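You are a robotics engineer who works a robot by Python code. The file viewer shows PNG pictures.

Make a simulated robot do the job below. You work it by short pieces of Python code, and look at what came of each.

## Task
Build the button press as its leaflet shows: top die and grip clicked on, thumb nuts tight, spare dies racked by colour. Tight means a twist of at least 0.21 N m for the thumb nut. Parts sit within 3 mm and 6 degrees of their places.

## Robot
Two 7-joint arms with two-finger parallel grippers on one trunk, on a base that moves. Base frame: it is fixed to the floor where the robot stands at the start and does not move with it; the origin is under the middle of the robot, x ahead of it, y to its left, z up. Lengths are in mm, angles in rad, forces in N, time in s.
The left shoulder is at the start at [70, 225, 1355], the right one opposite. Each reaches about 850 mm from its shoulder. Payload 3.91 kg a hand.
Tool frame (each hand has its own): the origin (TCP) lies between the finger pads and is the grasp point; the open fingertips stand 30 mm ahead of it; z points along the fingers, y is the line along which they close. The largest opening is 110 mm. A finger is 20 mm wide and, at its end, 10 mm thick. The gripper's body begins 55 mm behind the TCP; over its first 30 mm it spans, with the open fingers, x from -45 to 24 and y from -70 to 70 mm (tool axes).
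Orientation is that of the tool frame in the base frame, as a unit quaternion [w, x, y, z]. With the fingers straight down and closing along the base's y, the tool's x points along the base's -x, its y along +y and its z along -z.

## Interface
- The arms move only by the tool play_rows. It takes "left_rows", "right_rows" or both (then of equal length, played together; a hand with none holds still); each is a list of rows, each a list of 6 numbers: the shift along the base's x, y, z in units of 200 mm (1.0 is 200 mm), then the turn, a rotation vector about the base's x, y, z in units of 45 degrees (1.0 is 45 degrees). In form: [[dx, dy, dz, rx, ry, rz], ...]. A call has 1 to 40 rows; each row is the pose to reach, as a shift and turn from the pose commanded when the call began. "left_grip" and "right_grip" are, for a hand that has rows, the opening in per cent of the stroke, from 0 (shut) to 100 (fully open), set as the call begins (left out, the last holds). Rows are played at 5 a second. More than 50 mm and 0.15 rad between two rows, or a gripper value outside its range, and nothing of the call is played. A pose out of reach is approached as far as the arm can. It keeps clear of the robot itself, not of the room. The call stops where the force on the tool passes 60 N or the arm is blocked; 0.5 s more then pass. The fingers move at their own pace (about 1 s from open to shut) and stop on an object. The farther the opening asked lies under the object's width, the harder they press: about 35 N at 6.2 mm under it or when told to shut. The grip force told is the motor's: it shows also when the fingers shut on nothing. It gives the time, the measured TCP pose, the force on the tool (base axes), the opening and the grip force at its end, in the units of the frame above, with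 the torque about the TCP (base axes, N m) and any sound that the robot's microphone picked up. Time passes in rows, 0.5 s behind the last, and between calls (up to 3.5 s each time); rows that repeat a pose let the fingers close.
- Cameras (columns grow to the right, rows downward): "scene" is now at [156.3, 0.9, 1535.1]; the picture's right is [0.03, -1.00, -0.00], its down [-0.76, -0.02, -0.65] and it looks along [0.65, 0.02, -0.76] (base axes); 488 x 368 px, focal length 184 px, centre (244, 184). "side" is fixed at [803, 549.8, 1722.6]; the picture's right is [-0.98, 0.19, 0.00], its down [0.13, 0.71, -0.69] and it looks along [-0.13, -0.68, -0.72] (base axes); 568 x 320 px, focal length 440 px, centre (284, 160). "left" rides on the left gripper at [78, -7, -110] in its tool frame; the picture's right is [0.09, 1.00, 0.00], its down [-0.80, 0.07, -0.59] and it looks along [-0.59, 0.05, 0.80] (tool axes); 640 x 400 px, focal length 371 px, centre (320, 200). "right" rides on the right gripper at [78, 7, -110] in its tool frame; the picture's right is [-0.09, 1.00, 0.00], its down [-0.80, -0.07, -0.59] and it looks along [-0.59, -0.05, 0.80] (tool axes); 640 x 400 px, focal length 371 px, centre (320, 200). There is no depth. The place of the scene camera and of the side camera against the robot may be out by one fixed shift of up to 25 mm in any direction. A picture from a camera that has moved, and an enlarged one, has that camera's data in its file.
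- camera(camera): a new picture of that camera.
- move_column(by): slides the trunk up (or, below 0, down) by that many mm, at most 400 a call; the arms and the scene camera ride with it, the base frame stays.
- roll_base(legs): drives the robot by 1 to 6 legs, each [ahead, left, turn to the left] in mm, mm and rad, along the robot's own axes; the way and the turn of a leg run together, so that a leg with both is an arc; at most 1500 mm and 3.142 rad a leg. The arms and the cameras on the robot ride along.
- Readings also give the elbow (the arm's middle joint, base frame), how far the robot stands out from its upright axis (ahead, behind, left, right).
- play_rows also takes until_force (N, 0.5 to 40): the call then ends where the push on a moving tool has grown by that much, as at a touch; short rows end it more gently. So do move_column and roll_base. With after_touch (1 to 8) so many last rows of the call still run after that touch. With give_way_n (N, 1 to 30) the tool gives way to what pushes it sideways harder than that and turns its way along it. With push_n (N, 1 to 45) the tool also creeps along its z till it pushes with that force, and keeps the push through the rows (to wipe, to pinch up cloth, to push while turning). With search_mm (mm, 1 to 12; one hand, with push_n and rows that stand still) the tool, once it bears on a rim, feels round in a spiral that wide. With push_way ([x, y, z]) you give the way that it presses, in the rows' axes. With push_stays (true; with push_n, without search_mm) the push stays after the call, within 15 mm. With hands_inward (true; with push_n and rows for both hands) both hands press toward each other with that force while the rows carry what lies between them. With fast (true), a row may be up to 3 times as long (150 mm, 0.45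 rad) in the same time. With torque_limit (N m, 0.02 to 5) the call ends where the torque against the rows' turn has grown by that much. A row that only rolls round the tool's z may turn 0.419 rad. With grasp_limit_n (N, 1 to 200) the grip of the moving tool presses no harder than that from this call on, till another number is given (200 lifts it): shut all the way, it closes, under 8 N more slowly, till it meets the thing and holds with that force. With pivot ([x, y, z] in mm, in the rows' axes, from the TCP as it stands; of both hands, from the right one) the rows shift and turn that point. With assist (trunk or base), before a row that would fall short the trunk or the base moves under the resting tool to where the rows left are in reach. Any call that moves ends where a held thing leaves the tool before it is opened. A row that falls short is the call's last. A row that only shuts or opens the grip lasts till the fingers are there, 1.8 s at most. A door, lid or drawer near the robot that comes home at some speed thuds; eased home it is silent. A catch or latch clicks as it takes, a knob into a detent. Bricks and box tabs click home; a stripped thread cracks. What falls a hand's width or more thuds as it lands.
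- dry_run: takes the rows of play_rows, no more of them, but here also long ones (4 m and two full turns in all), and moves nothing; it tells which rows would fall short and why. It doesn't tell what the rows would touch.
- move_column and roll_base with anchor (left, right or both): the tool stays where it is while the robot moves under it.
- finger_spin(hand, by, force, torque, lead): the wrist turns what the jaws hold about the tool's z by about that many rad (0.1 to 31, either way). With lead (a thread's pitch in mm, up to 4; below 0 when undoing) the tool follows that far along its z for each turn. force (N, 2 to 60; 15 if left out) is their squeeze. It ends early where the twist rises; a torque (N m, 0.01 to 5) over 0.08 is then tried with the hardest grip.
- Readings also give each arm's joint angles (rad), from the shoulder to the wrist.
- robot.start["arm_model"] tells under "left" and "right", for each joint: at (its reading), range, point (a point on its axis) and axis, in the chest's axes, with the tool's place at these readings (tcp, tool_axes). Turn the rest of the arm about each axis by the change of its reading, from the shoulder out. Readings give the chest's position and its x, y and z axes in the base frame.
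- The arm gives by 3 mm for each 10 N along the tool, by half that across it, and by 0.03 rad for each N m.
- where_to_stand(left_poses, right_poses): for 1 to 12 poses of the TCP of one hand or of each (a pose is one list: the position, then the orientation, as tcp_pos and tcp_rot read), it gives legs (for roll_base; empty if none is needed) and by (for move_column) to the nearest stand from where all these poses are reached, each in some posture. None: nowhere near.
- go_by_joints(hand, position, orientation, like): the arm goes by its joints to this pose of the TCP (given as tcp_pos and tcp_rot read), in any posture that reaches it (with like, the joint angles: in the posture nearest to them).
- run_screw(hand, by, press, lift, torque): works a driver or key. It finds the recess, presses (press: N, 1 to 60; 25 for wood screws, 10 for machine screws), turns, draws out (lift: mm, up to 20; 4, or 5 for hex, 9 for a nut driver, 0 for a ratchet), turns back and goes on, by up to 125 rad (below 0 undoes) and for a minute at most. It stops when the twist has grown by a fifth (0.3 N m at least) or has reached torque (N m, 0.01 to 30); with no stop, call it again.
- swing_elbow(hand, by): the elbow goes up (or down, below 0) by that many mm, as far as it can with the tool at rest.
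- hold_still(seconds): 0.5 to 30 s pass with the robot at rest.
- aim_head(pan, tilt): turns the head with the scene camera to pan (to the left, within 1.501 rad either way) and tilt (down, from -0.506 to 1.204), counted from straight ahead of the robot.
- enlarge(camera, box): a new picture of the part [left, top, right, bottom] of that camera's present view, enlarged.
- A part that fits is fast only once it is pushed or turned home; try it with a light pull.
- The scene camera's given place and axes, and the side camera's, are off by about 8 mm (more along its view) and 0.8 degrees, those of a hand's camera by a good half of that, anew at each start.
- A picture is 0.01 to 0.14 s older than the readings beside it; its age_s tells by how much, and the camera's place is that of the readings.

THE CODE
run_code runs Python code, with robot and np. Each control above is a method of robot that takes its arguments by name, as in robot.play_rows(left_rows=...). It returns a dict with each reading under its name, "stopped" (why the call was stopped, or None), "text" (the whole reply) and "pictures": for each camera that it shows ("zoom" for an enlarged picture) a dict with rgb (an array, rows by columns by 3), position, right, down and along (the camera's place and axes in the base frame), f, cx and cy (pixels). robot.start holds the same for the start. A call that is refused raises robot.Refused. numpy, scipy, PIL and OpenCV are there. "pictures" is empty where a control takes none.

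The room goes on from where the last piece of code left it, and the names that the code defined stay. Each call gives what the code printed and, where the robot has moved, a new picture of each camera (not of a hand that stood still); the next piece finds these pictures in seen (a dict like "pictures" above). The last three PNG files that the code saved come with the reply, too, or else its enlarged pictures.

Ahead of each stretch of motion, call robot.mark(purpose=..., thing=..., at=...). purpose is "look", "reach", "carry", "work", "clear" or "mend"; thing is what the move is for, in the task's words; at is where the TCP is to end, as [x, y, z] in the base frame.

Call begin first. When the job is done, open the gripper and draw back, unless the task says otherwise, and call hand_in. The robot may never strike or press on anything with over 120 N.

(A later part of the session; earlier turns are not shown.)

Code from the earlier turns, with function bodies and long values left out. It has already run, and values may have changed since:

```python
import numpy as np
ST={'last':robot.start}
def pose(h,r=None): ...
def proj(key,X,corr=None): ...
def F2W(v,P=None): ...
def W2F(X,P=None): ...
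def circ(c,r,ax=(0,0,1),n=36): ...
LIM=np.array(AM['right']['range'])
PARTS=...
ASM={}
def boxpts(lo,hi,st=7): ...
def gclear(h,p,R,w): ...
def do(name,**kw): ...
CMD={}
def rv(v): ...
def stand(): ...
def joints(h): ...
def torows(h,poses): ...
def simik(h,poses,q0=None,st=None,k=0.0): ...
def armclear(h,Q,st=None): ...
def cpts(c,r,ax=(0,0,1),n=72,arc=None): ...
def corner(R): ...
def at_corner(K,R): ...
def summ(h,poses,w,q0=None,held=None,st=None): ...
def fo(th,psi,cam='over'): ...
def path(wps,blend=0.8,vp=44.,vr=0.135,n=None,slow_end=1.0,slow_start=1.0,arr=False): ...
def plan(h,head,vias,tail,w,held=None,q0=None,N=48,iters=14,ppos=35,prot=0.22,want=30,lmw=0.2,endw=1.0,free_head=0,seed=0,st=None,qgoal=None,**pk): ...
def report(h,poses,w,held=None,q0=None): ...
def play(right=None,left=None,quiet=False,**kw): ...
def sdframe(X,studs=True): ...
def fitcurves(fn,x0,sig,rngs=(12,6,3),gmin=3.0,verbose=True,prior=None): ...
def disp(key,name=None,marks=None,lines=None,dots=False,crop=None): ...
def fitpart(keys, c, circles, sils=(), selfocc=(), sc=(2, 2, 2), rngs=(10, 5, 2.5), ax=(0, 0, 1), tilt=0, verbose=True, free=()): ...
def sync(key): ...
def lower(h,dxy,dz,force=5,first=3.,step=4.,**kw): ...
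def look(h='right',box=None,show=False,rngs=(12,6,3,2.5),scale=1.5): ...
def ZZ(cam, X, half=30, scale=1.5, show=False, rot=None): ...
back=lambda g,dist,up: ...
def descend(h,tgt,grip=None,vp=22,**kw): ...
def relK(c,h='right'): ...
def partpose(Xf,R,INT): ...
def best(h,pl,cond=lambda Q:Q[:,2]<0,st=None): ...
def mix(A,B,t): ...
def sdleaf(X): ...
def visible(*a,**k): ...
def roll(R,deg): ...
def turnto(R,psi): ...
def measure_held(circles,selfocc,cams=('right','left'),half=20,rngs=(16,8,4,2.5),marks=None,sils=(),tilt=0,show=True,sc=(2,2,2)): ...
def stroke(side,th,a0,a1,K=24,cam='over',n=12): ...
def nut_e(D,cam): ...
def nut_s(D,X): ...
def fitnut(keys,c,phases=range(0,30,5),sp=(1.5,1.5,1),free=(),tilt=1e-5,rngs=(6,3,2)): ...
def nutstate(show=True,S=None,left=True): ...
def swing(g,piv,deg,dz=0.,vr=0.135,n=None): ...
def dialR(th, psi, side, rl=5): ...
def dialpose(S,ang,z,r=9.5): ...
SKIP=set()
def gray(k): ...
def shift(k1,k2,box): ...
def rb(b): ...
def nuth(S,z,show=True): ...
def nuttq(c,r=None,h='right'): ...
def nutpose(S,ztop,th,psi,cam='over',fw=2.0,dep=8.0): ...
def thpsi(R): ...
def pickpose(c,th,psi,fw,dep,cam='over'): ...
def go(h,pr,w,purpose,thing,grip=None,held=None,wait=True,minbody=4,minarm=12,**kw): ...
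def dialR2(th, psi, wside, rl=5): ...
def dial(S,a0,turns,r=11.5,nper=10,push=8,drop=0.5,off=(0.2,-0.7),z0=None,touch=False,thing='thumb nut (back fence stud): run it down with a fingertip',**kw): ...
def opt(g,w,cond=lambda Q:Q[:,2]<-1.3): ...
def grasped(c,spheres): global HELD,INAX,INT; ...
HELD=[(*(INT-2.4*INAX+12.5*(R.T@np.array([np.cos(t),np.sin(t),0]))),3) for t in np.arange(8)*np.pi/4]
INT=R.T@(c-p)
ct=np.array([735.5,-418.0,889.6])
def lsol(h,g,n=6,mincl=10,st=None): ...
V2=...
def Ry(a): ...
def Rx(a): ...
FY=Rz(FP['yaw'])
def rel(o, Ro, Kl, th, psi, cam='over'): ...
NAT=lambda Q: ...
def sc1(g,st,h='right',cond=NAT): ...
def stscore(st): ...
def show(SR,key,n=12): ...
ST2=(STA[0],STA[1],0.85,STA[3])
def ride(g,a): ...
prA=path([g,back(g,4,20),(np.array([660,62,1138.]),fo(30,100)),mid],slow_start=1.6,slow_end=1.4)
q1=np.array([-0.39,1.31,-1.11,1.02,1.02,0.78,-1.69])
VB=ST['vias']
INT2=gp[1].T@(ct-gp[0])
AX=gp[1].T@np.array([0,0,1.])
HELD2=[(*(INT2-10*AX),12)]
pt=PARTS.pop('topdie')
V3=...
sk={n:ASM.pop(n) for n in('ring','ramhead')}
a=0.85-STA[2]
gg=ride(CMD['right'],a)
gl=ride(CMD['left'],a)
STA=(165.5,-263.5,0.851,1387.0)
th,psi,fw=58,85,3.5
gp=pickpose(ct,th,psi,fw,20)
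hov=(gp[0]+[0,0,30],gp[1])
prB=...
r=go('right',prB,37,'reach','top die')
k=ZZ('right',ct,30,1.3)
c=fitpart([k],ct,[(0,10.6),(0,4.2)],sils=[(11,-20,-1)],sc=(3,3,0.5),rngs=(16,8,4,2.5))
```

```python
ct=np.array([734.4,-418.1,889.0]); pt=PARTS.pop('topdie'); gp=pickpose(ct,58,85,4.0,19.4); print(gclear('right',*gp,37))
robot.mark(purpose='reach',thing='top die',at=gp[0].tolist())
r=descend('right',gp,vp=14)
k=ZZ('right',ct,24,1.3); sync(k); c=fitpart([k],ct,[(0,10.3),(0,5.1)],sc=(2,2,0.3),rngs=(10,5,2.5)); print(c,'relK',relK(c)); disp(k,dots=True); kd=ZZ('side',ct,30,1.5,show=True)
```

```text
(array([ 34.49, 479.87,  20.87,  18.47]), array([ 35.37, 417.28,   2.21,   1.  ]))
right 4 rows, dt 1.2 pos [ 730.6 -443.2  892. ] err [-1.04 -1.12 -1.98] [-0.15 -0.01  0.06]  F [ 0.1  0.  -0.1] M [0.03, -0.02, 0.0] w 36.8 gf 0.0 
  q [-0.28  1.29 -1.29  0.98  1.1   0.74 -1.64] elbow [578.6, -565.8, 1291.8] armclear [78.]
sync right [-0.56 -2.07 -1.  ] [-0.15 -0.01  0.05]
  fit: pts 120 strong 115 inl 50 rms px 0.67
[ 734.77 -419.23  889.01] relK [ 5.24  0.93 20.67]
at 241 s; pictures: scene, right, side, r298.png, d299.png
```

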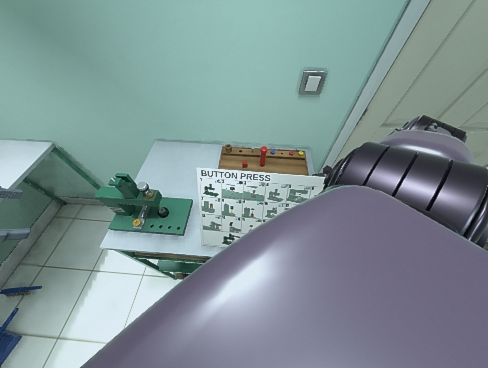

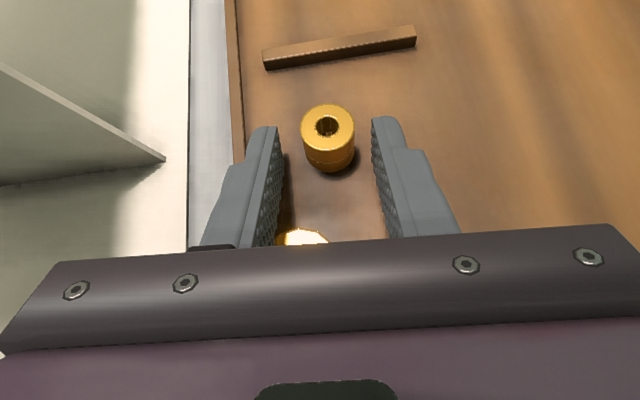

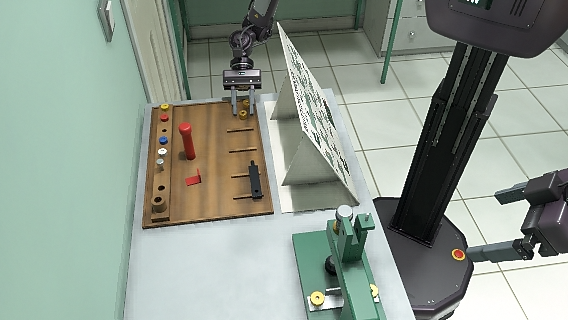

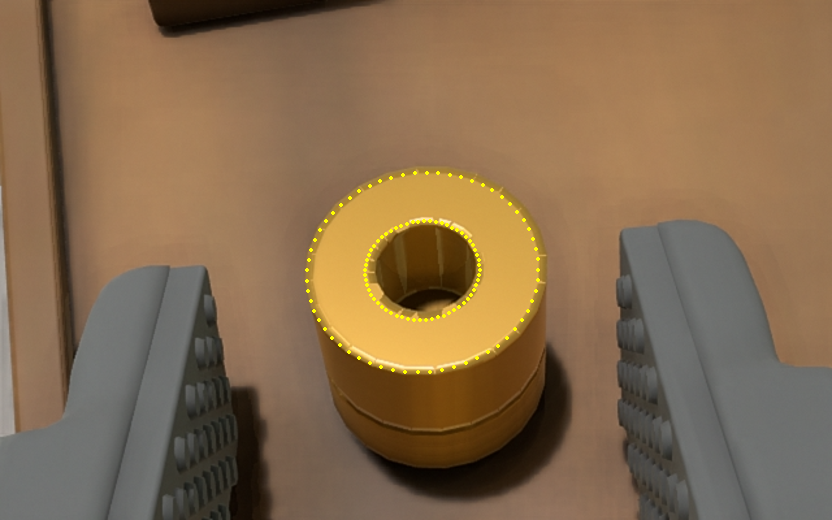

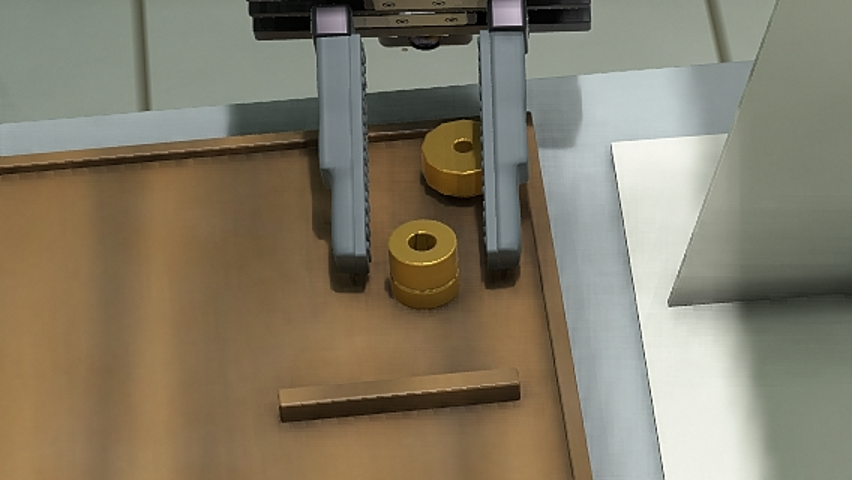

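```python
R=grasped(c+[0.2,0.1,0],[(10,12)]); gR=CMD['right']; RD=R
eR=partpose((-0.2,-0.2,82.5),turnto(R,35),INT)
print(thpsi(CMD['left'][1]),joints('left'))
CM=dict(CMD); CMD['right']=eR; ST['other']='right'; sk=ASM.pop('ramhead')
for th in (35,45,55):
    for psi in (-35,-20,-5):
        gl=at_corner(F2W((0,0,197)),fo(th,psi,'under')); b,f=gclear('left',*gl,0)
        pr=path([CM['left'],(gl[0]-np.r_[120*gl[1][:2,2]/np.linalg.norm(gl[1][:2,2]),-10],gl[1]),(gl[0]+[0,0,8],gl[1]),gl]); s=summ('left',pr,0)
        print(th,psi,b.round(),f.round(),{k:s[k] for k in('err','arm','lm','j','qend','el')})
CMD.update(CM); ST['other']='left'; ASM['ramhead']=sk
```

```text
INT [10.35  0.   23.53]
(36, -45) [ 2.08  0.7  -2.23  1.48 -0.73  0.86  0.98]
35 -35 [ 23.  10. 365. 277.] [ 34.   9. 293. 217.] {'err': 0.0, 'arm': 102, 'lm': 0.36, 'j': 3, 'qend': array([ 1.72,  0.24, -2.03,  1.33, -0.57,  0.42,  1.39]), 'el': array([ 193.,  194., 1423.])}
35 -20 [ 13.  15. 356. 277.] [ 29.  11. 293. 217.] {'err': 0.0, 'arm': 107, 'lm': 0.37, 'j': 3, 'qend': array([ 1.72,  0.29, -2.  ,  1.46, -0.58,  0.18,  1.64]), 'el': array([ 182.,  200., 1423.])}
35 -5 [ 12.  22. 343. 277.] [ 26.  11. 292. 217.] {'err': 0.0, 'arm': 96, 'lm': 0.37, 'j': 3, 'qend': array([ 1.72,  0.28, -1.98,  1.54, -0.63, -0.03,  1.9 ]), 'el': array([ 183.,  199., 1425.])}
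45 -35 [ 22.  10. 368. 252.] [ 31.   3. 295. 217.] {'err': 0.0, 'arm': 101, 'lm': 0.37, 'j': 3, 'qend': array([ 1.63,  0.36, -1.99,  1.39, -0.43,  0.41,  1.34]), 'el': array([ 163.,  211., 1398.])}
45 -20 [  3.  16. 354. 252.] [ 23.  11. 294. 217.] {'err': 0.0, 'arm': 101, 'lm': 0.38, 'j': 3, 'qend': array([ 1.64,  0.41, -1.98,  1.55, -0.41,  0.12,  1.55]), 'el': array([ 148.,  217., 1399.])}
45 -5 [ -1.  25. 340. 252.] [ 18.  11. 292. 217.] {'err': 0.0, 'arm': 87, 'lm': 0.38, 'j': 3, 'qend': array([ 1.64,  0.41, -1.97,  1.65, -0.43, -0.16,  1.79]), 'el': array([ 150.,  217., 1401.])}
55 -35 [ 22.  10. 365. 225.] [ 31.   1. 295. 217.] {'err': 0.0, 'arm': 103, 'lm': 0.37, 'j': 3, 'qend': array([ 1.53,  0.45, -1.95,  1.41, -0.28,  0.44,  1.28]), 'el': array([ 138.,  221., 1369.])}
55 -20 [  2.  19. 350. 225.] [ 19.  11. 294. 217.] {'err': 0.0, 'arm': 99, 'lm': 0.38, 'j': 3, 'qend': array([ 1.53,  0.51, -1.96,  1.59, -0.22,  0.1 ,  1.45]), 'el': array([ 120.,  226., 1370.])}
55 -5 [ -9.  30. 335. 225.] [  9.  11. 292. 217.] {'err': 0.0, 'arm': 70, 'lm': 0.38, 'j': 3, 'qend': array([ 1.54,  0.51, -1.97,  1.72, -0.2 , -0.23,  1.63]), 'el': array([ 121.,  226., 1372.])}
at 241 s; pictures: none, as the robot has not moved
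```

```python
CM=dict(CMD); sk=ASM.pop('ramhead')
for pr_ in (35,42,50):
    eR=partpose((-0.2,-0.2,82.5),turnto(RD,pr_),INT); CMD['right']=eR; ST['other']='right'; out=[]
    for th,psi,ka in ((30,-25,0),(30,-15,0),(35,-22,0),(25,-15,0),(30,-20,3)):
        gl=at_corner(F2W((ka,0,197)),fo(th,psi,'under')); b,f=gclear('left',*gl,0); out.append((th,psi,ka,b[:2].round().tolist()))
    CMD.update(CM); ST['other']='left'; s2={n:ASM.pop(n) for n in('ramtip','ramtip2')}; print(pr_,gclear('right',*eR,22),best('right',eR,NAT),out); ASM.update(s2)
ASM['ramhead']=sk
```

```text
35 (array([ 63.44,  27.1 , 197.46,  99.03]), array([ 98.39,   1.93, 205.59,  81.79])) (array([ 1.33,  0.21, -2.11,  1.52, -1.  , -1.22,  0.03]), 66, np.float64(0.45)) [(30, -25, 0, [20.0, 13.0]), (30, -15, 0, [19.0, 17.0]), (35, -22, 0, [14.0, 14.0]), (25, -15, 0, [25.0, 17.0]), (30, -20, 3, [20.0, 14.0])]
42 (array([ 50.47,  26.66, 187.59,  99.03]), array([ 90.19,   3.33, 203.51,  81.79])) (array([ 1.38,  0.32, -2.2 ,  1.64, -0.57, -1.22, -0.37]), 52, np.float64(0.36)) [(30, -25, 0, [22.0, 13.0]), (30, -15, 0, [19.0, 17.0]), (35, -22, 0, [17.0, 14.0]), (25, -15, 0, [25.0, 17.0]), (30, -20, 3, [21.0, 14.0])]
50 (array([ 37.94,  26.42, 177.32,  99.03]), array([ 82.84,   3.74, 201.47,  81.79])) (array([ 0.22,  0.43, -1.02,  1.67,  0.69, -0.78, -2.66]), 41, np.float64(0.35)) [(30, -25, 0, [29.0, 13.0]), (30, -15, 0, [21.0, 17.0]), (35, -22, 0, [25.0, 14.0]), (25, -15, 0, [26.0, 17.0]), (30, -20, 3, [24.0, 14.0])]
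at 241 s; pictures: none, as the robot has not moved
```

```python
gb=partpose((-0.2,-0.2,68),turnto(RD,40),INT); ST['useother']=False; cand=[]
for seed,vi in enumerate((V3,[(np.array([790,-250,1000.]),fo(52,100)),(np.array([770,-70,1100.]),fo(35,105)),(np.array([650,30,1165.]),fo(25,85)),(np.array([510,50,1090.]),fo(35,50))])):
    pr2=plan('right',[gR,(gR[0]+[0,0,32],gR[1])],vi,[back(gb,40,3),gb],22,HELD,iters=30,prot=0.22,ppos=30,lmw=0.15,seed=seed,slow_end=1.5,slow_start=1.6); report('right',pr2,22,HELD); cand.append((pr2,ST['vias']))
    Q,e=simik('right',pr2); print(np.minimum(Q-LIM[:,0],LIM[:,1]-Q).min(1).round(2)); print([(tuple(p.round().astype(int).tolist()),thpsi(R_)) for p,R_ in pr2[::2]])
ST['useother']=True
```

```text
cost 17.1 {'n': 28, 'err': 0.0, 'arm': 43, 'at': 23, 'lm': 0.19, 'j': 5, 'lat': 17, 'dq': 0.37, 'qend': array([ 1.38,  0.21, -2.26,  1.56, -0.75, -1.18, -0.11]), 'el': array([ 605., -174., 1320.])}
body[leaf,frame,parts,room] [45. 27. 30. 30.] fing [46.  9. 11. 12.] held [59.  4. 23. 11.]
[0.35 0.36 0.46 0.61 0.8  0.76 0.65 0.6  0.71 0.57 0.59 0.64 0.59 0.5  0.43 0.35 0.25 0.19 0.23 0.28 0.21 0.24 0.34 0.47 0.47 0.4  0.34 0.31]
[((731, -444, 905), (58, 85)), ((735, -411, 938), (59, 94)), ((741, -352, 962), (64, 109)), ((747, -292, 987), (71, 121)), ((748, -221, 1031), (70, 127)), ((740, -156, 1087), (56, 125)), ((730, -91, 1143), (43, 119)), ((700, -37, 1189), (31, 105)), ((654, 0, 1217), (24, 81)), ((579, 8, 1198), (25, 74)), ((510, -1, 1149), (31, 76)), ((513, 21, 1071), (40, 59)), ((538, 50, 996), (52, 45)), ((571, 80, 956), (58, 40))]
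cost 16.3 {'n': 27, 'err': 0.0, 'arm': 45, 'at': 22, 'lm': 0.16, 'j': 5, 'lat': 19, 'dq': 0.35, 'qend': array([ 1.38,  0.21, -2.26,  1.56, -0.75, -1.18, -0.11]), 'el': array([ 605., -174., 1320.])}
body[leaf,frame,parts,room] [45. 27. 30. 30.] fing [46.  9. 11. 12.] held [59.  4. 23. 10.]
[0.35 0.35 0.45 0.6  0.82 0.74 0.71 0.7  0.65 0.67 0.7  0.57 0.51 0.48 0.43 0.37 0.32 0.27 0.21 0.16 0.2  0.27 0.36 0.48 0.41 0.34 0.31]
[((731, -444, 905), (58, 85)), ((737, -404, 937), (60, 94)), ((749, -331, 962), (66, 109)), ((761, -255, 992), (69, 121)), ((764, -186, 1041), (59, 121)), ((766, -121, 1095), (45, 117)), ((741, -57, 1141), (34, 109)), ((674, -10, 1163), (29, 96)), ((605, 16, 1139), (25, 77)), ((547, 20, 1077), (23, 54)), ((525, 31, 1023), (31, 43)), ((537, 47, 991), (44, 42)), ((552, 65, 961), (57, 40)), ((581, 89, 955), (58, 40))]
at 241 s; pictures: none, as the robot has not moved
```

```python
pr2=cand[1][0]; gl=(np.array([462.,165,1108]),fo(42,-20,'under')); n=len(pr2)+1
prl=[CMD['left']]*6+path([CMD['left'],gl],n=n-8,slow_start=2,slow_end=2)+[gl]*2; print(summ('left',prl,0))
CM=dict(CMD); CMD['left']=gl; report('right',pr2,22,HELD); print(summ('right',pr2,22)); CMD.update(CM)
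pr=[CMD['right']]+pr2
t=robot.dry_run(right_rows=torows('right',pr),left_rows=torows('left',prl))['text']; print(t[:200]); assert 'fall' not in t
robot.mark(purpose='carry',thing='top die',at=pr[-1][0].tolist())
r=play(right=pr,left=prl,right_grip=0,left_grip=0)
k=look(box=[0,0,640,260]); k2=look('left',box=[120,0,540,260],rngs=(16,8,4,2.5)); p,R=CMD['right']; c0=p+R@INT; print(W2F(c0))
kk=ZZ('left',c0,24,1.5); disp(kk,lines=[circ(c0,10.7),circ(c0,5.1),circ(F2W((-0.2,-0.2,74)),3.75)]); kr=ZZ('right',c0,30,1,show=True)
```

```text
{'n': 28, 'err': 0.0, 'arm': -93, 'at': 4, 'lm': 0.34, 'j': 3, 'lat': 0, 'dq': 0.04, 'qend': array([ 1.75,  0.8 , -2.09,  1.84, -0.44,  0.17,  1.42]), 'el': array([  32.,  236., 1418.])}
body[leaf,frame,parts,room] [30. 27. 30. 30.] fing [46.  9. 11. 12.] held [59.  4. 23. 10.]
{'n': 27, 'err': 0.0, 'arm': 45, 'at': 22, 'lm': 0.16, 'j': 5, 'lat': 19, 'dq': 0.35, 'qend': array([ 1.38,  0.21, -2.26,  1.56, -0.75, -1.18, -0.11]), 'el': array([ 605., -174., 1320.])}
every row is in reach
right 28 rows, dt 7.7 pos [582.7  90.  955.4] err [1.95 1.45 0.25] [-0.05  0.07 -0.2 ]  F [ 0.6 -0.5 -1.6] M [-0.02, -0.01, 0.01] w 19.6 gf 34.7 
  q [ 1.37  0.22 -2.24  1.57 -0.74 -1.21 -0.13] elbow [607.8, -177.2, 1319.0] armclear [66.]
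left 28 rows, dt 7.7 pos [ 461.7  166.6 1107.5] err [-0.3  1.6 -0.5] [ 0.21 -0.15  0.04]  F [ 0.5 -0.5 -0.2] M [-0.05, 0.03, -0.02] w 0.0 gf 27.4 
  q [ 1.75  0.83 -2.09  1.86 -0.44  0.14  1.41] elbow [29.3, 235.9, 1418.8] armclear [-89.]
  fit: pts 86 strong 85 inl 81 rms px 0.31
   ('right', 77) [0.41 0.42 0.27] [-0.04  0.02  0.03]
sync right [ 1.37 -0.22 -0.02] [-0.04  0.15 -0.2 ]
  fit: pts 97 strong 96 inl 88 rms px 0.42
   ('left', 77) [-1.29  0.24  0.26] [-0.04 -0.08 -0.02]
sync left [-0.64  0.41  0.09] [ 0.15 -0.14 -0.05]
[ 1.42 -0.31 67.94]
at 249 s; pictures: scene, right, left, side, l302.png, r303.png
```

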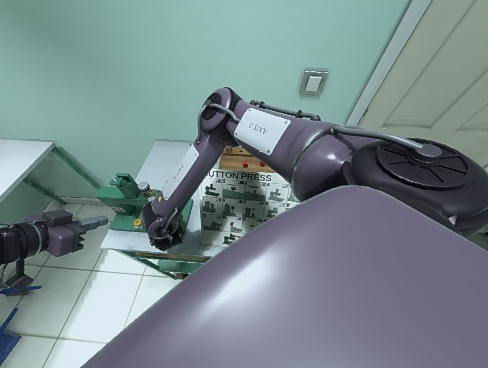

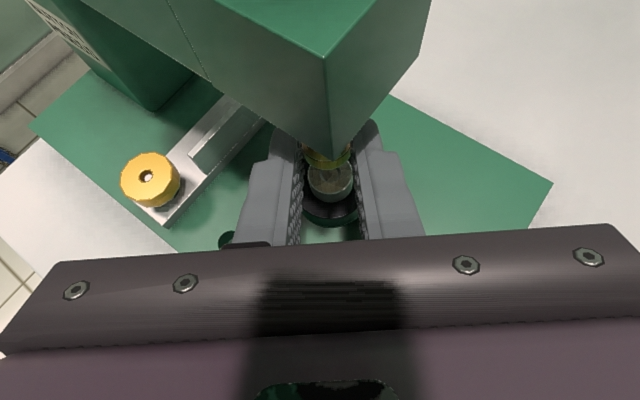

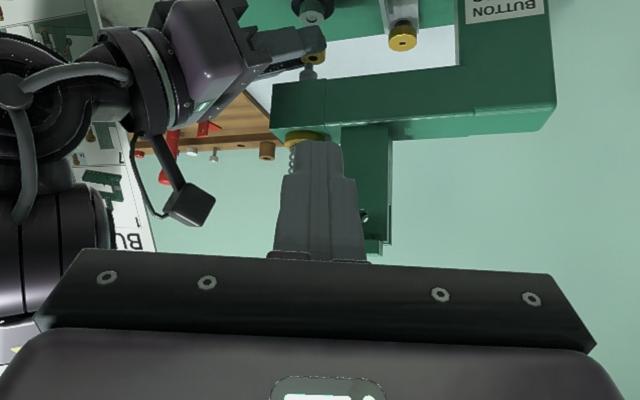

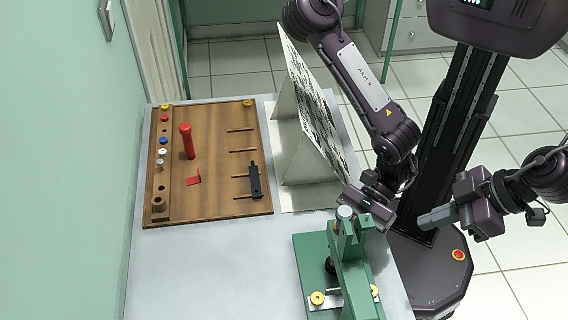

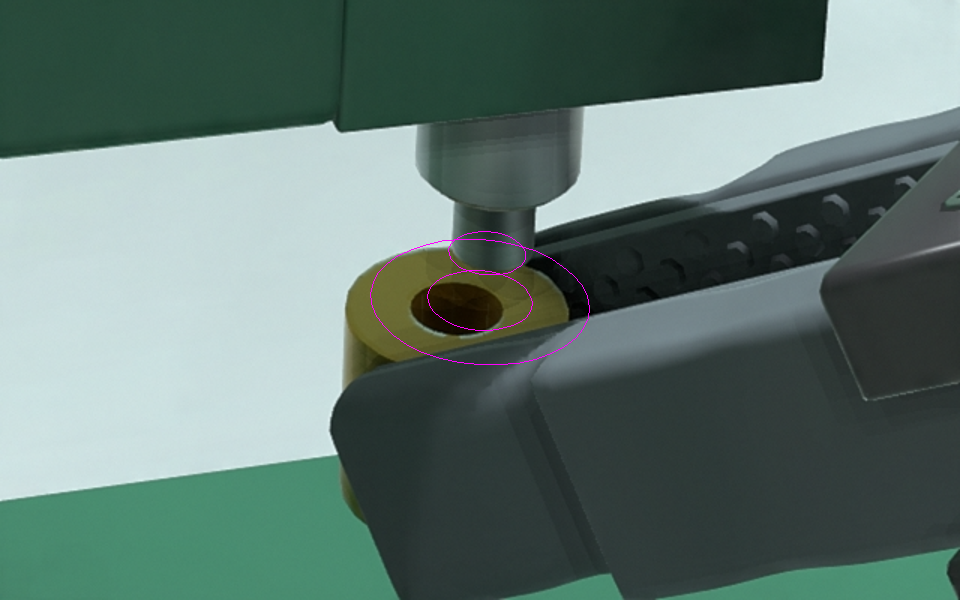

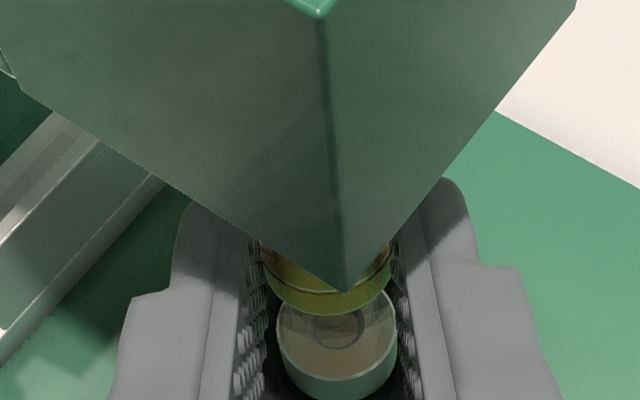

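```python
p,R=CMD['right']; f_=np.r_[R[:2,2]/np.linalg.norm(R[:2,2]),0]; yv=R[:,1]
def diefit(kk,c0,show=True):
    Bd=np.array([f_,yv,[0,0,1.]]); ca=np.radians
    def model(x):
        c=c0+x[:3]@Bd; ax=rv(yv*x[3])@np.array([0,0,1.]); return c,ax
    def fn(x):
        c,ax=model(x); out=[]
        for r_,dz in((x[4],0),(x[5],-0.4)):
            a,b=cpts(c+dz*ax,r_,ax,n=60); m=visible(kk,a) if 'm%d'%(dz<0) not in ST else ST['m%d'%(dz<0)]; ST['m%d'%(dz<0)]=m; out.append((kk,proj(kk,a[m]),proj(kk,b[m])))
        return out
    ST.pop('m0',None); ST.pop('m1',None)
    x=fitcurves(fn,np.array([0,0,0,0,4.5,10.9]),np.array([2,0.15,2,0.03,0.3,0.2]),(14,7,3,2),verbose=True); c,ax=model(x); print('die',W2F(c),x.round(2),np.degrees(x[3]))
    return c,ax,x
SKIP.update(['ramtip','ramtip2'])
c,ax,x=diefit(kk,c0+2.6*f_-[0,0,1.2])
tp=fitpart([kk],F2W((-0.2,-0.8,74)),[(0.3,3.9),(10.8,8)],sils=[(4,1,7),(8,12,17)],selfocc=[(4,0,9),(8,10.8,30)],sc=(0.3,2,2)); print('tip',W2F(tp)); SKIP.clear()
disp(kk,dots=True,lines=[circ(c,x[4]),circ(c-0.4*ax,x[5]),circ(c-20*ax,x[5])]); print(relK(c))
```

```text
fit: pts 73 strong 69 inl 63 rms px 0.39
die [ 3.36  1.31 66.01] [-0.07 -0.   -0.72  0.01  4.5  11.  ] 0.38406086440397813
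  fit: pts 102 strong 79 inl 67 rms px 0.55
tip [-0.17 -0.7  74.04]
[ 7.95 -0.   18.73]
at 249 s; pictures: l302.png
```

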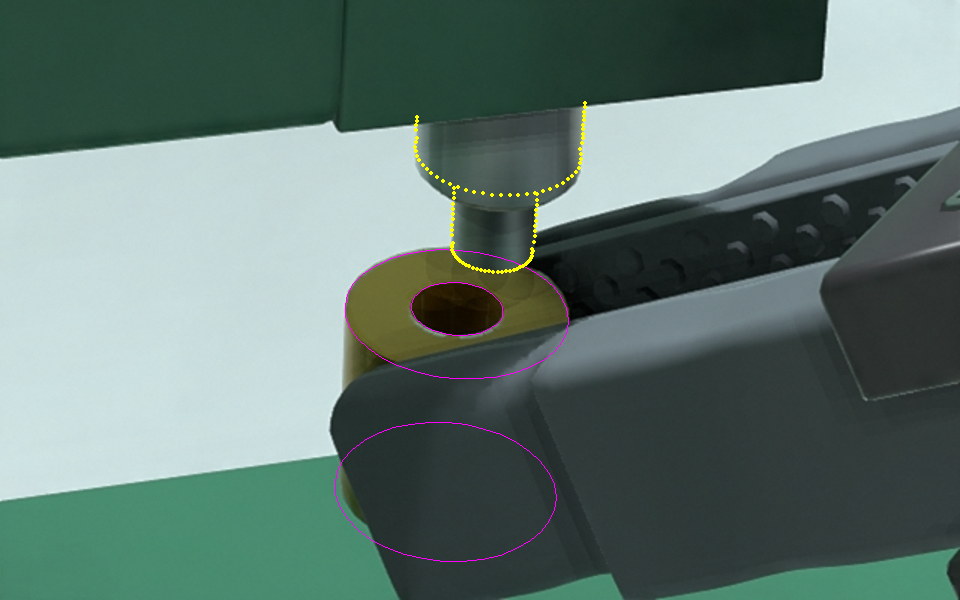

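```python
INT=R.T@(c-p); print(INT)
tgt=partpose((0.6,-0.7,48.5),R,INT); d=(tgt[0]-p)@FY; print(d); print(gclear('right',*tgt,30),summ('right',path([CMD['right'],tgt]),30))
robot.mark(purpose='mend',thing='top die',at=tgt[0].tolist())
r=lower('right',d[:2],19.0,force=4,first=5,step=4.5)
k=look(box=[0,0,640,260]); k2=look('left',box=[120,0,540,260]); p,R=CMD['right']; c0=p+R@INT; print(W2F(c0))
kk=ZZ('left',c0-[0,0,8],24,1.5); disp(kk,lines=[circ(c0,11),circ(c0,4.5),circ(F2W((0.7,-0.7,28.5)),11)]); kr=ZZ('right',c0-[0,0,12],26,1.3); disp(kr,lines=[circ(c0,11),circ(c0-[0,0,20],11),circ(F2W((0.7,-0.7,28.5)),11)])
```

```text
[10.08 -0.   26.7 ]
[ -2.76  -2.01 -17.51]
(array([ 45.48,  28.91, 175.16,  67.22]), array([ 85.16,   6.08, 189.02,  49.73])) {'n': 1, 'err': 0.0, 'arm': 69, 'at': 0, 'lm': 0.28, 'j': 3, 'lat': 0, 'dq': 0, 'qend': array([ 1.35,  0.19, -2.28,  1.52, -0.69, -1.18, -0.14]), 'el': array([ 600., -171., 1310.])}
right 5 rows, dt 1.3 pos [578.6  86.9 938.2] err [-0.9   0.36  2.05] [ 0.18 -0.3   0.08]  F [-0.2  0.   2. ] M [0.07, -0.07, 0.09] w 19.6 gf 35.1 
  q [ 1.34  0.19 -2.28  1.52 -0.69 -1.21 -0.13] elbow [601.8, -172.3, 1309.1] armclear [68.]
  went [ -3.67  -1.68 -16.95]
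  fit: pts 78 strong 78 inl 76 rms px 0.36
   ('right', 78) [-0.22 -0.02 -0.01] [-0.12  0.04  0.  ]
sync right [-1.28 -0.39  1.48] [ 0.03 -0.11  0.01]
  fit: pts 97 strong 96 inl 87 rms px 0.39
   ('left', 78) [-1.31  0.22  0.38] [-0.03 -0.08 -0.02]
sync left [-0.2  -0.16  0.09] [ 0.01  0.   -0.  ]
[-0.75 -1.07 48.78]
at 251 s; pictures: scene, right, side, l306.png, r307.png
```

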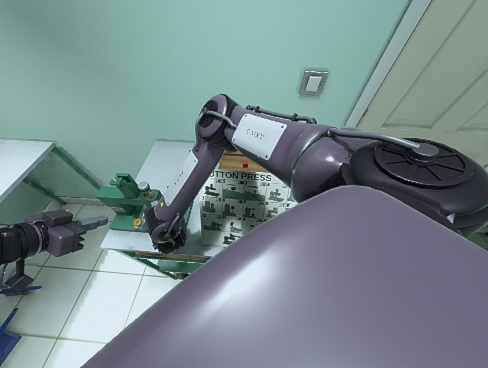

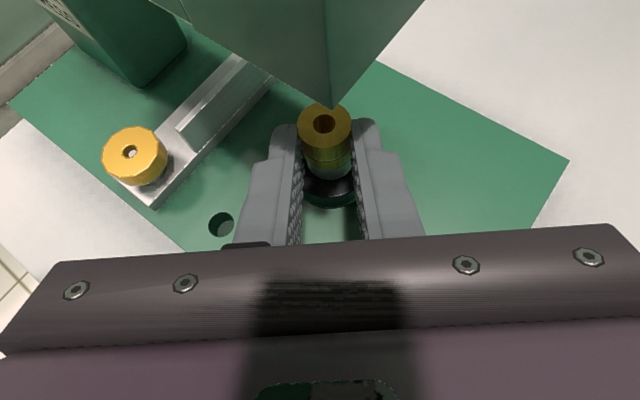

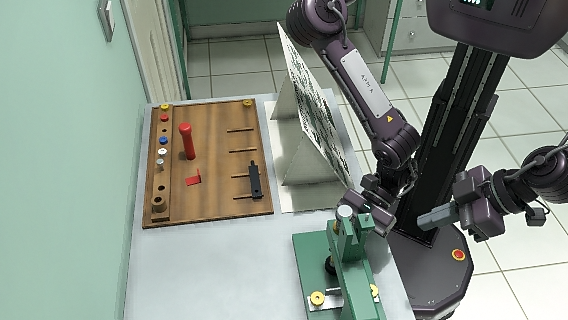

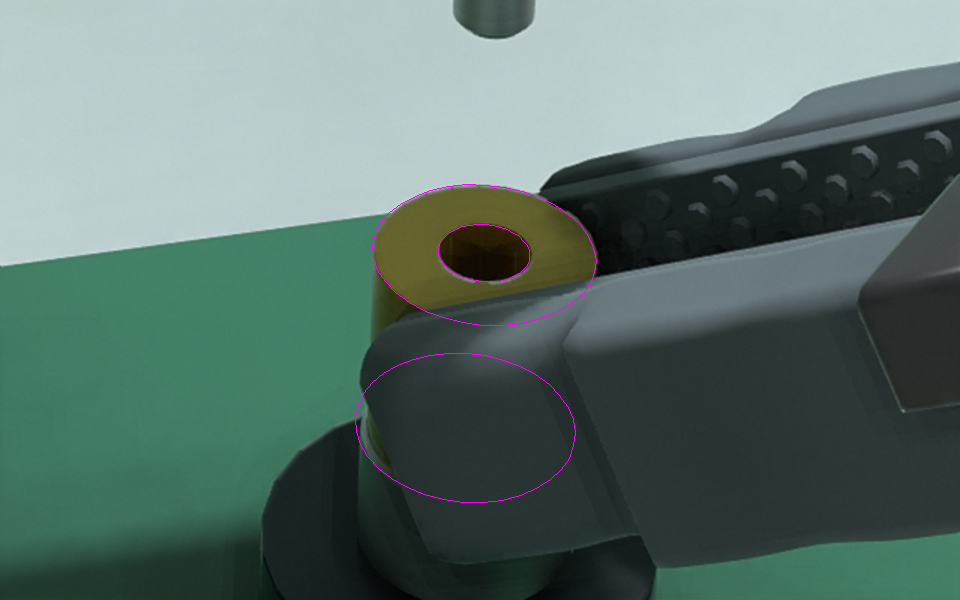

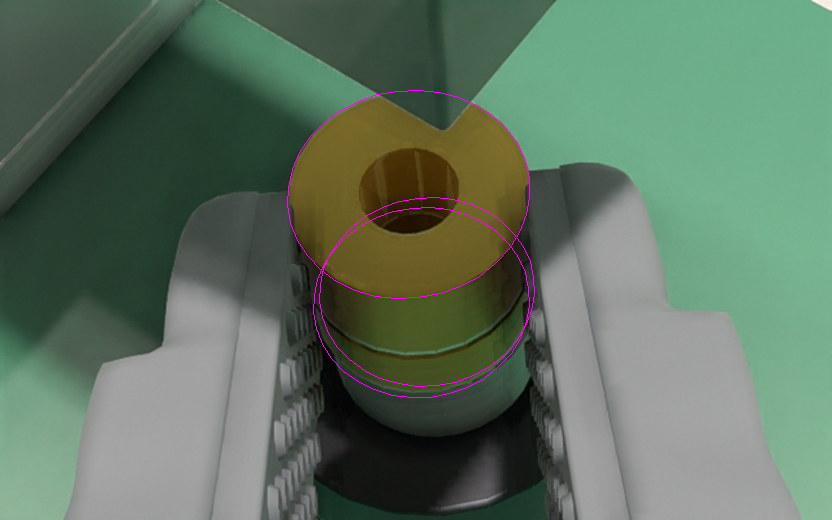

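```python
g=CMD['right']; g2=(g[0]+5.2*f_+[0,0,0.0],g[1])
r=play(right=[g,(g[0]+2.6*f_,g[1]),g2],right_grip=25)
k=look(box=[0,0,640,260]); kk=ZZ('left',c0-[0,0,8],24,1); kr=ZZ('right',c0-[0,0,12],26,1)
c=fitpart([kk,kr],c0,[(0,4.5),(-0.4,11)],sc=(2,2,1)); print(W2F(c),'relK',relK(c)); disp(kk,dots=True); disp(kr,dots=True)
```

```text
right 3 rows, dt 1.3 pos [580.8  91.6 936.9] err [-1.41  2.19 -0.94] [ 0.12 -0.14  0.06]  F [-0.4  0.1  0.2] M [-0.02, -0.01, 0.01] w 27.5 gf 0.0 
  q [ 1.34  0.18 -2.29  1.5  -0.68 -1.19 -0.14] elbow [599.1, -169.9, 1311.2] armclear [70.]
  fit: pts 67 strong 65 inl 64 rms px 0.24
   ('right', 79) [1.31 0.33 0.31] [-0.02  0.06  0.04]
sync right [-0.55 -0.8  -1.51] [ 0.05 -0.03  0.01]
  fit: pts 196 strong 170 inl 102 rms px 0.63
[ 0.11 -0.93 46.88] relK [ 4.32  0.42 18.43]
at 252 s; pictures: scene, right, side, l309.png, r310.png
```

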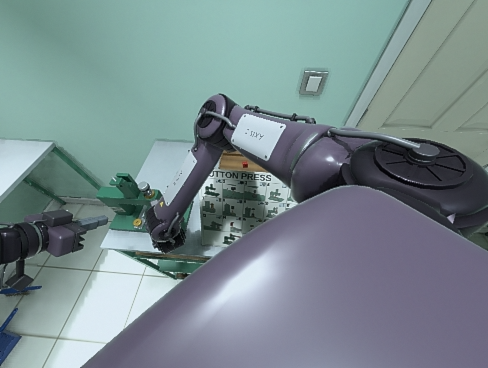

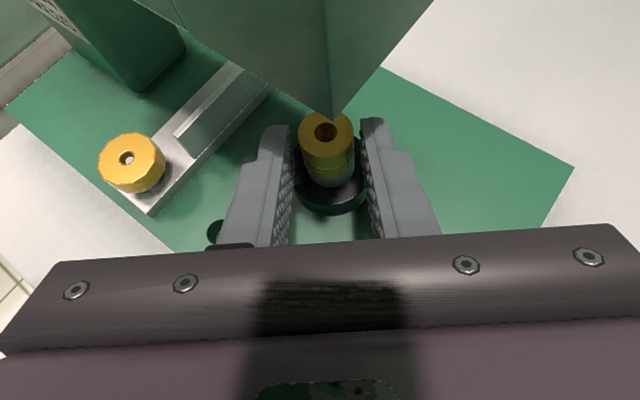

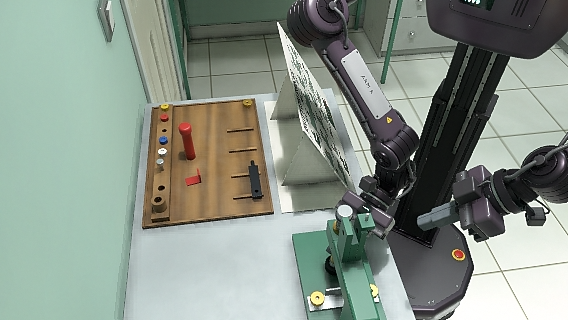

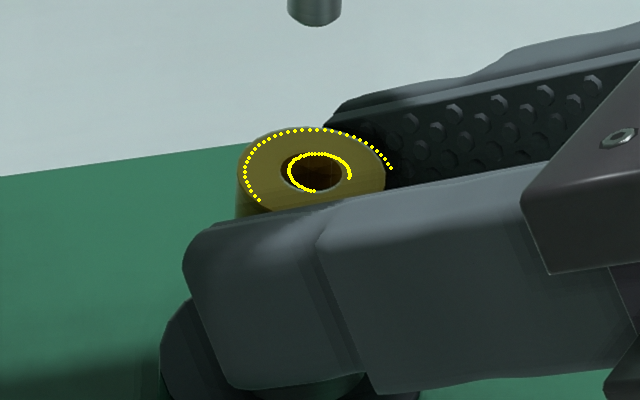

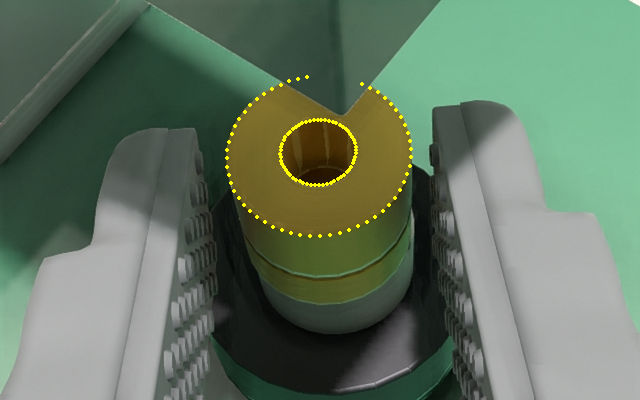

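```python
def diemeas(c0,cams=('left','right'),show=True):
    look(box=[0,0,640,260]); look('left',box=[120,0,540,260]); SKIP.update(['ramtip','ramtip2']); ks=[ZZ(c_,c0-[0,0,6],24,1) for c_ in cams]
    c=fitpart(ks,c0,[(0,4.5),(-0.4,11)],sc=(2,2,2),rngs=(14,7,3,2)); SKIP.clear(); print('die',W2F(c),'relK',relK(c))
    if show:
        for k_ in ks: disp(k_,dots=True)
    return c
c=diemeas(c0); print(W2F(CMD['right'][0]+CMD['right'][1]@corner(CMD['right'][1])))
```

```text
fit: pts 72 strong 70 inl 69 rms px 0.21
   ('right', 79) [1.32 0.33 0.3 ] [-0.02  0.06  0.04]
sync right [ 0.   -0.01  0.01] [-0. -0.  0.]
  fit: pts 99 strong 98 inl 89 rms px 0.41
   ('left', 79) [-1.59  0.29  0.4 ] [-0.04 -0.1  -0.02]
sync left [ 0.13 -0.21  0.01] [-0.01 -0.01 -0.02]
  fit: pts 196 strong 192 inl 158 rms px 0.51
die [-0.61 -1.62 48.35] relK [ 3.33  0.48 19.89]
[-3.48 -3.39 28.46]
at 252 s; pictures: l313.png, r314.png
```

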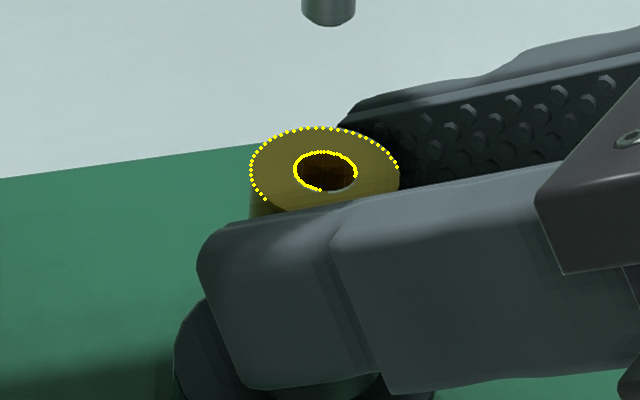

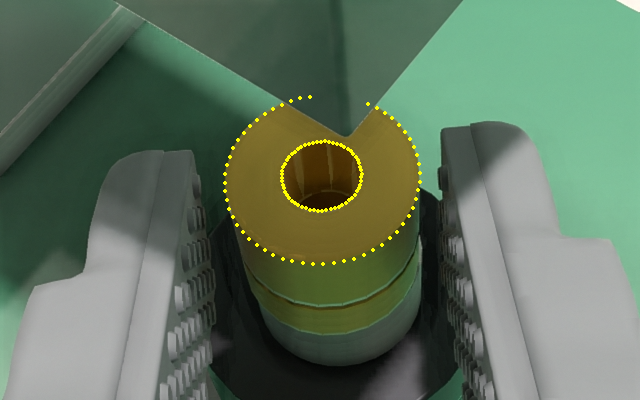

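```python
p,R=CMD['right']; g1=(p+0.9*f_+0.4*R[:,1]+[0,0,0.7],R); INT=R.T@(c-g1[0]); INT[1]=0; print(INT)
tgt=partpose((-0.2,-0.7,70),R,INT)
robot.mark(purpose='carry',thing='top die',at=tgt[0].tolist())
r=play(right=[g1,g1,g1]+path([g1,(g1[0]+[0,0,5],R),tgt],vp=9),right_grip=0)
p,R=CMD['right']; c0=p+R@INT; look(box=[0,0,640,260]); look('left',box=[120,0,540,260]); p,R=CMD['right']; c0=p+R@INT; print(W2F(c0))
SKIP.update(['ramtip','ramtip2']); kk=ZZ('left',c0,24,1.5); c,ax,x=diefit(kk,c0); SKIP.clear(); print(relK(c)); disp(kk,lines=[circ(c,x[4]),circ(c-0.4*ax,x[5]),circ(F2W((-0.17,-0.7,74.3)),3.9)])
```

```text
[ 7.55  0.   21.86]
right 7 rows, dt 1.9 pos [583.8  92.1 958.1] err [ 0.84  2.19 -0.5 ] [ 0.05 -0.09  0.04]  F [-0.3 -0.5 -1.1] M [-0.01, -0.02, -0.04] w 20.3 gf 35.0 
  q [ 1.38  0.21 -2.25  1.56 -0.75 -1.19 -0.11] elbow [605.2, -172.4, 1323.1] armclear [69.]
  fit: pts 87 strong 86 inl 86 rms px 0.35
   ('right', 80) [ 1.22  0.38 -0.47] [-0.1  -0.    0.03]
sync right [ 2.    0.14 -0.51] [-0.07  0.04  0.01]
  fit: pts 96 strong 95 inl 88 rms px 0.38
   ('left', 80) [-1.41  0.23  0.35] [-0.04 -0.09 -0.02]
sync left [0.1  0.01 0.03] [0.01 0.   0.01]
[ 1.86 -0.29 69.42]
  fit: pts 38 strong 32 inl 28 rms px 0.4
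die [ 0.3  -1.6  69.86] [-2.05  0.01  0.44  0.01  4.41 10.93] 0.8506563686702906
[ 0.4   0.01 19.63]
at 254 s; pictures: scene, right, side, l317.png
```

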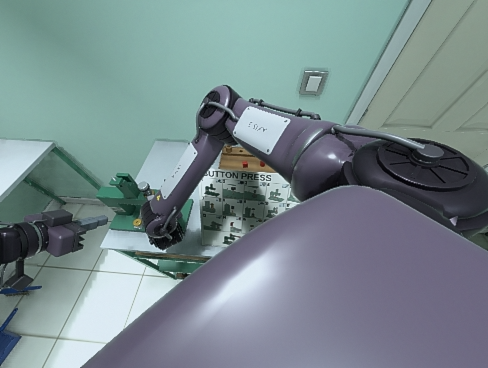

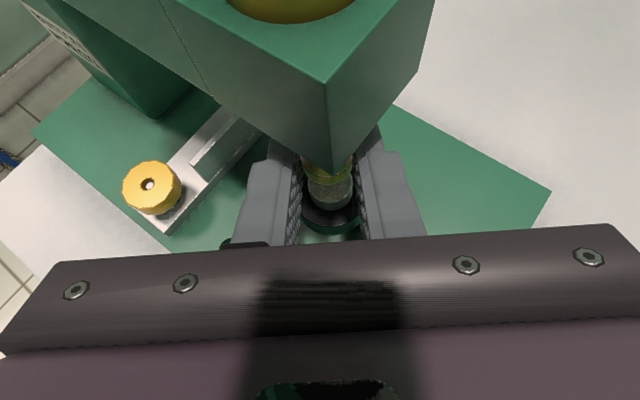

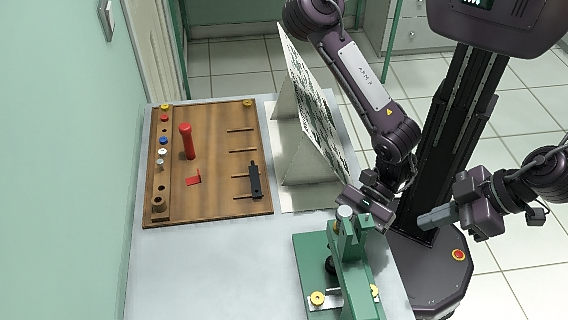

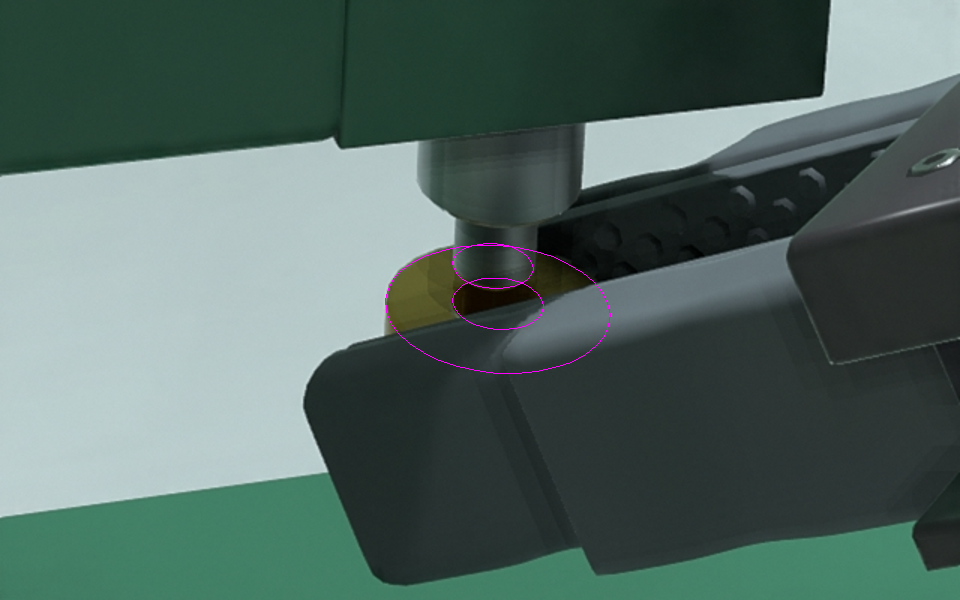

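```python
p,R=CMD['right']; INT=R.T@(c-p); print(INT)
sk={n:ASM.pop(n) for n in('ramtip','ramtip2')}
def fine(w):
    a=np.concatenate([boxpts((-10,w/2,12),(10,w/2+10,30),1),boxpts((-11,w/2,-45),(11,w/2+14,12),1)]); return np.concatenate([a,a*[1,-1,1]])
for psi in (40,44,47,50,54):
    e_=partpose((-0.17,-0.7,82.5),turnto(R,psi),INT); P=fine(20.3)@e_[1].T+e_[0]; d=sdframe(P); print(psi,d.min().round(2),W2F(P[d.argmin()]),gclear('right',*e_,20.3)[0],summ('right',path([CMD['right'],e_]),20.3))
ASM.update(sk)
kk2=ZZ('left',F2W((-15,-15,85)),45,1.8); P=np.array([[11,s*(10.15+d_),z] for s in(1,-1) for d_ in(0,) for z in(12,-45)])@R.T+p
disp(kk2,lines=[P[:2],P[2:],np.array([[10,-10.15,30],[10,-10.15,12]])@R.T+p,np.array([[11,-24.15,12],[11,-24.15,-45]])@R.T+p])
```

```text
[ 6.83  0.01 19.9 ]
40 -0.37 [-11.34 -23.31 101.95] [ 54.98  22.22 189.71 100.04] {'n': 1, 'err': 0.0, 'arm': 68, 'at': 0, 'lm': 0.34, 'j': 3, 'lat': 0, 'dq': 0, 'qend': array([ 1.4 ,  0.24, -2.22,  1.59, -0.78, -1.18, -0.12]), 'el': array([ 612., -179., 1328.])}
44 0.16 [ -9.13 -23.45 101.42] [ 48.35  21.86 184.66 100.04] {'n': 2, 'err': 0.0, 'arm': 74, 'at': 0, 'lm': 0.22, 'j': 3, 'lat': 1, 'dq': 0.05, 'qend': array([ 1.48,  0.21, -2.35,  1.63, -0.66, -1.13, -0.14]), 'el': array([ 610., -171., 1350.])}
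47 0.21 [ -7.92 -23.88 101.42] [ 44.04  21.77 181.07 100.04] {'n': 3, 'err': 0.0, 'arm': 73, 'at': 2, 'lm': 0.12, 'j': 3, 'lat': 2, 'dq': 0.09, 'qend': array([ 1.54,  0.18, -2.44,  1.66, -0.57, -1.1 , -0.15]), 'el': array([ 607., -165., 1365.])}
50 0.43 [-22.25 -11.21 101.4 ] [ 40.53  21.89 177.66 100.04] {'n': 3, 'err': 0.0, 'arm': 67, 'at': 2, 'lm': 0.03, 'j': 3, 'lat': 2, 'dq': 0.14, 'qend': array([ 1.59,  0.15, -2.53,  1.68, -0.47, -1.07, -0.17]), 'el': array([ 602., -158., 1380.])}
54 0.1 [-21.96 -13.41 101.94] [ 37.45  22.23 173.46 100.04] {'n': 4, 'err': 0.0, 'arm': 58, 'at': 3, 'lm': 0.0, 'j': 3, 'lat': 2, 'dq': 0.2, 'qend': array([ 1.59,  0.23, -2.56,  1.72, -0.21, -1.06, -0.45]), 'el': array([ 617., -176., 1379.])}
at 254 s; pictures: l318.png
```

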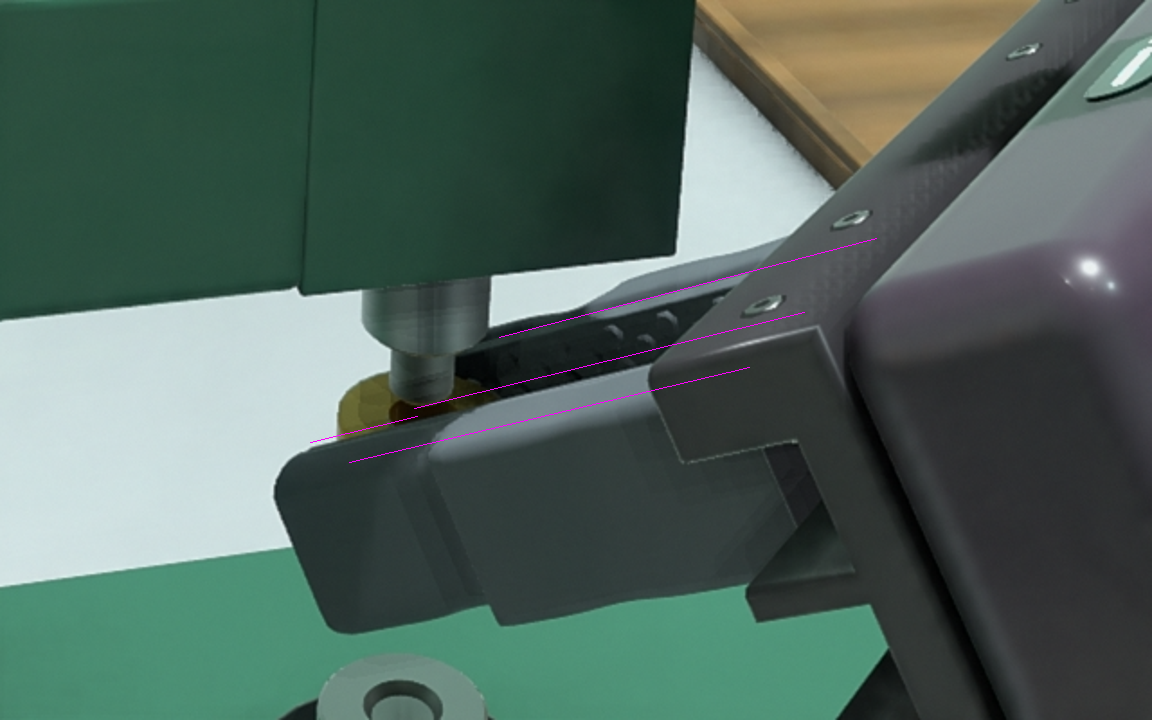

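```python
R2_=turnto(R,43); t1=partpose((-0.17,-0.7,72),mix(R,R2_,0.7),INT); t2=partpose((-0.17,-0.7,77.3),R2_,INT)
robot.mark(purpose='work',thing='top die: push it onto the ram',at=t2[0].tolist())
r=play(right=[t1,(0.5*(t1[0]+t2[0]),R2_),t2],until_force=5)
look(box=[0,0,640,260]); look('left',box=[120,0,540,260]); p,R=CMD['right']; c0=p+R@INT; print(W2F(c0))
kk=ZZ('left',c0,24,1.5); disp(kk,lines=[circ(c0,4.5),circ(c0,11),circ(F2W((-0.17,-0.7,84.8)),8)])
```

```text
right 3 rows, dt 0.9 pos [583.2  92.7 966.7] err [-2.13  2.39  1.21] [-0.26 -0.03 -0.01]  F [ 0.9  0.5 -0.3] M [-0.02, 0.03, 0.01] w 20.3 gf 35.2 
  q [ 1.45  0.21 -2.32  1.61 -0.69 -1.16 -0.13] elbow [610.0, -173.1, 1341.7] armclear [77.]
  fit: pts 93 strong 92 inl 92 rms px 0.32
   ('right', 81) [1.55 0.29 0.59] [-0.04 -0.02  0.03]
sync right [-0.5   0.22 -0.29] [-0.22 -0.    0.04]
  fit: pts 100 strong 98 inl 87 rms px 0.41
   ('left', 81) [-1.41  0.36  0.48] [-0.03 -0.08 -0.04]
sync left [ 0.15  0.07 -0.07] [-0.02  0.02  0.01]
[-0.9  -0.27 77.07]
at 255 s; pictures: scene, right, side, l321.png
```

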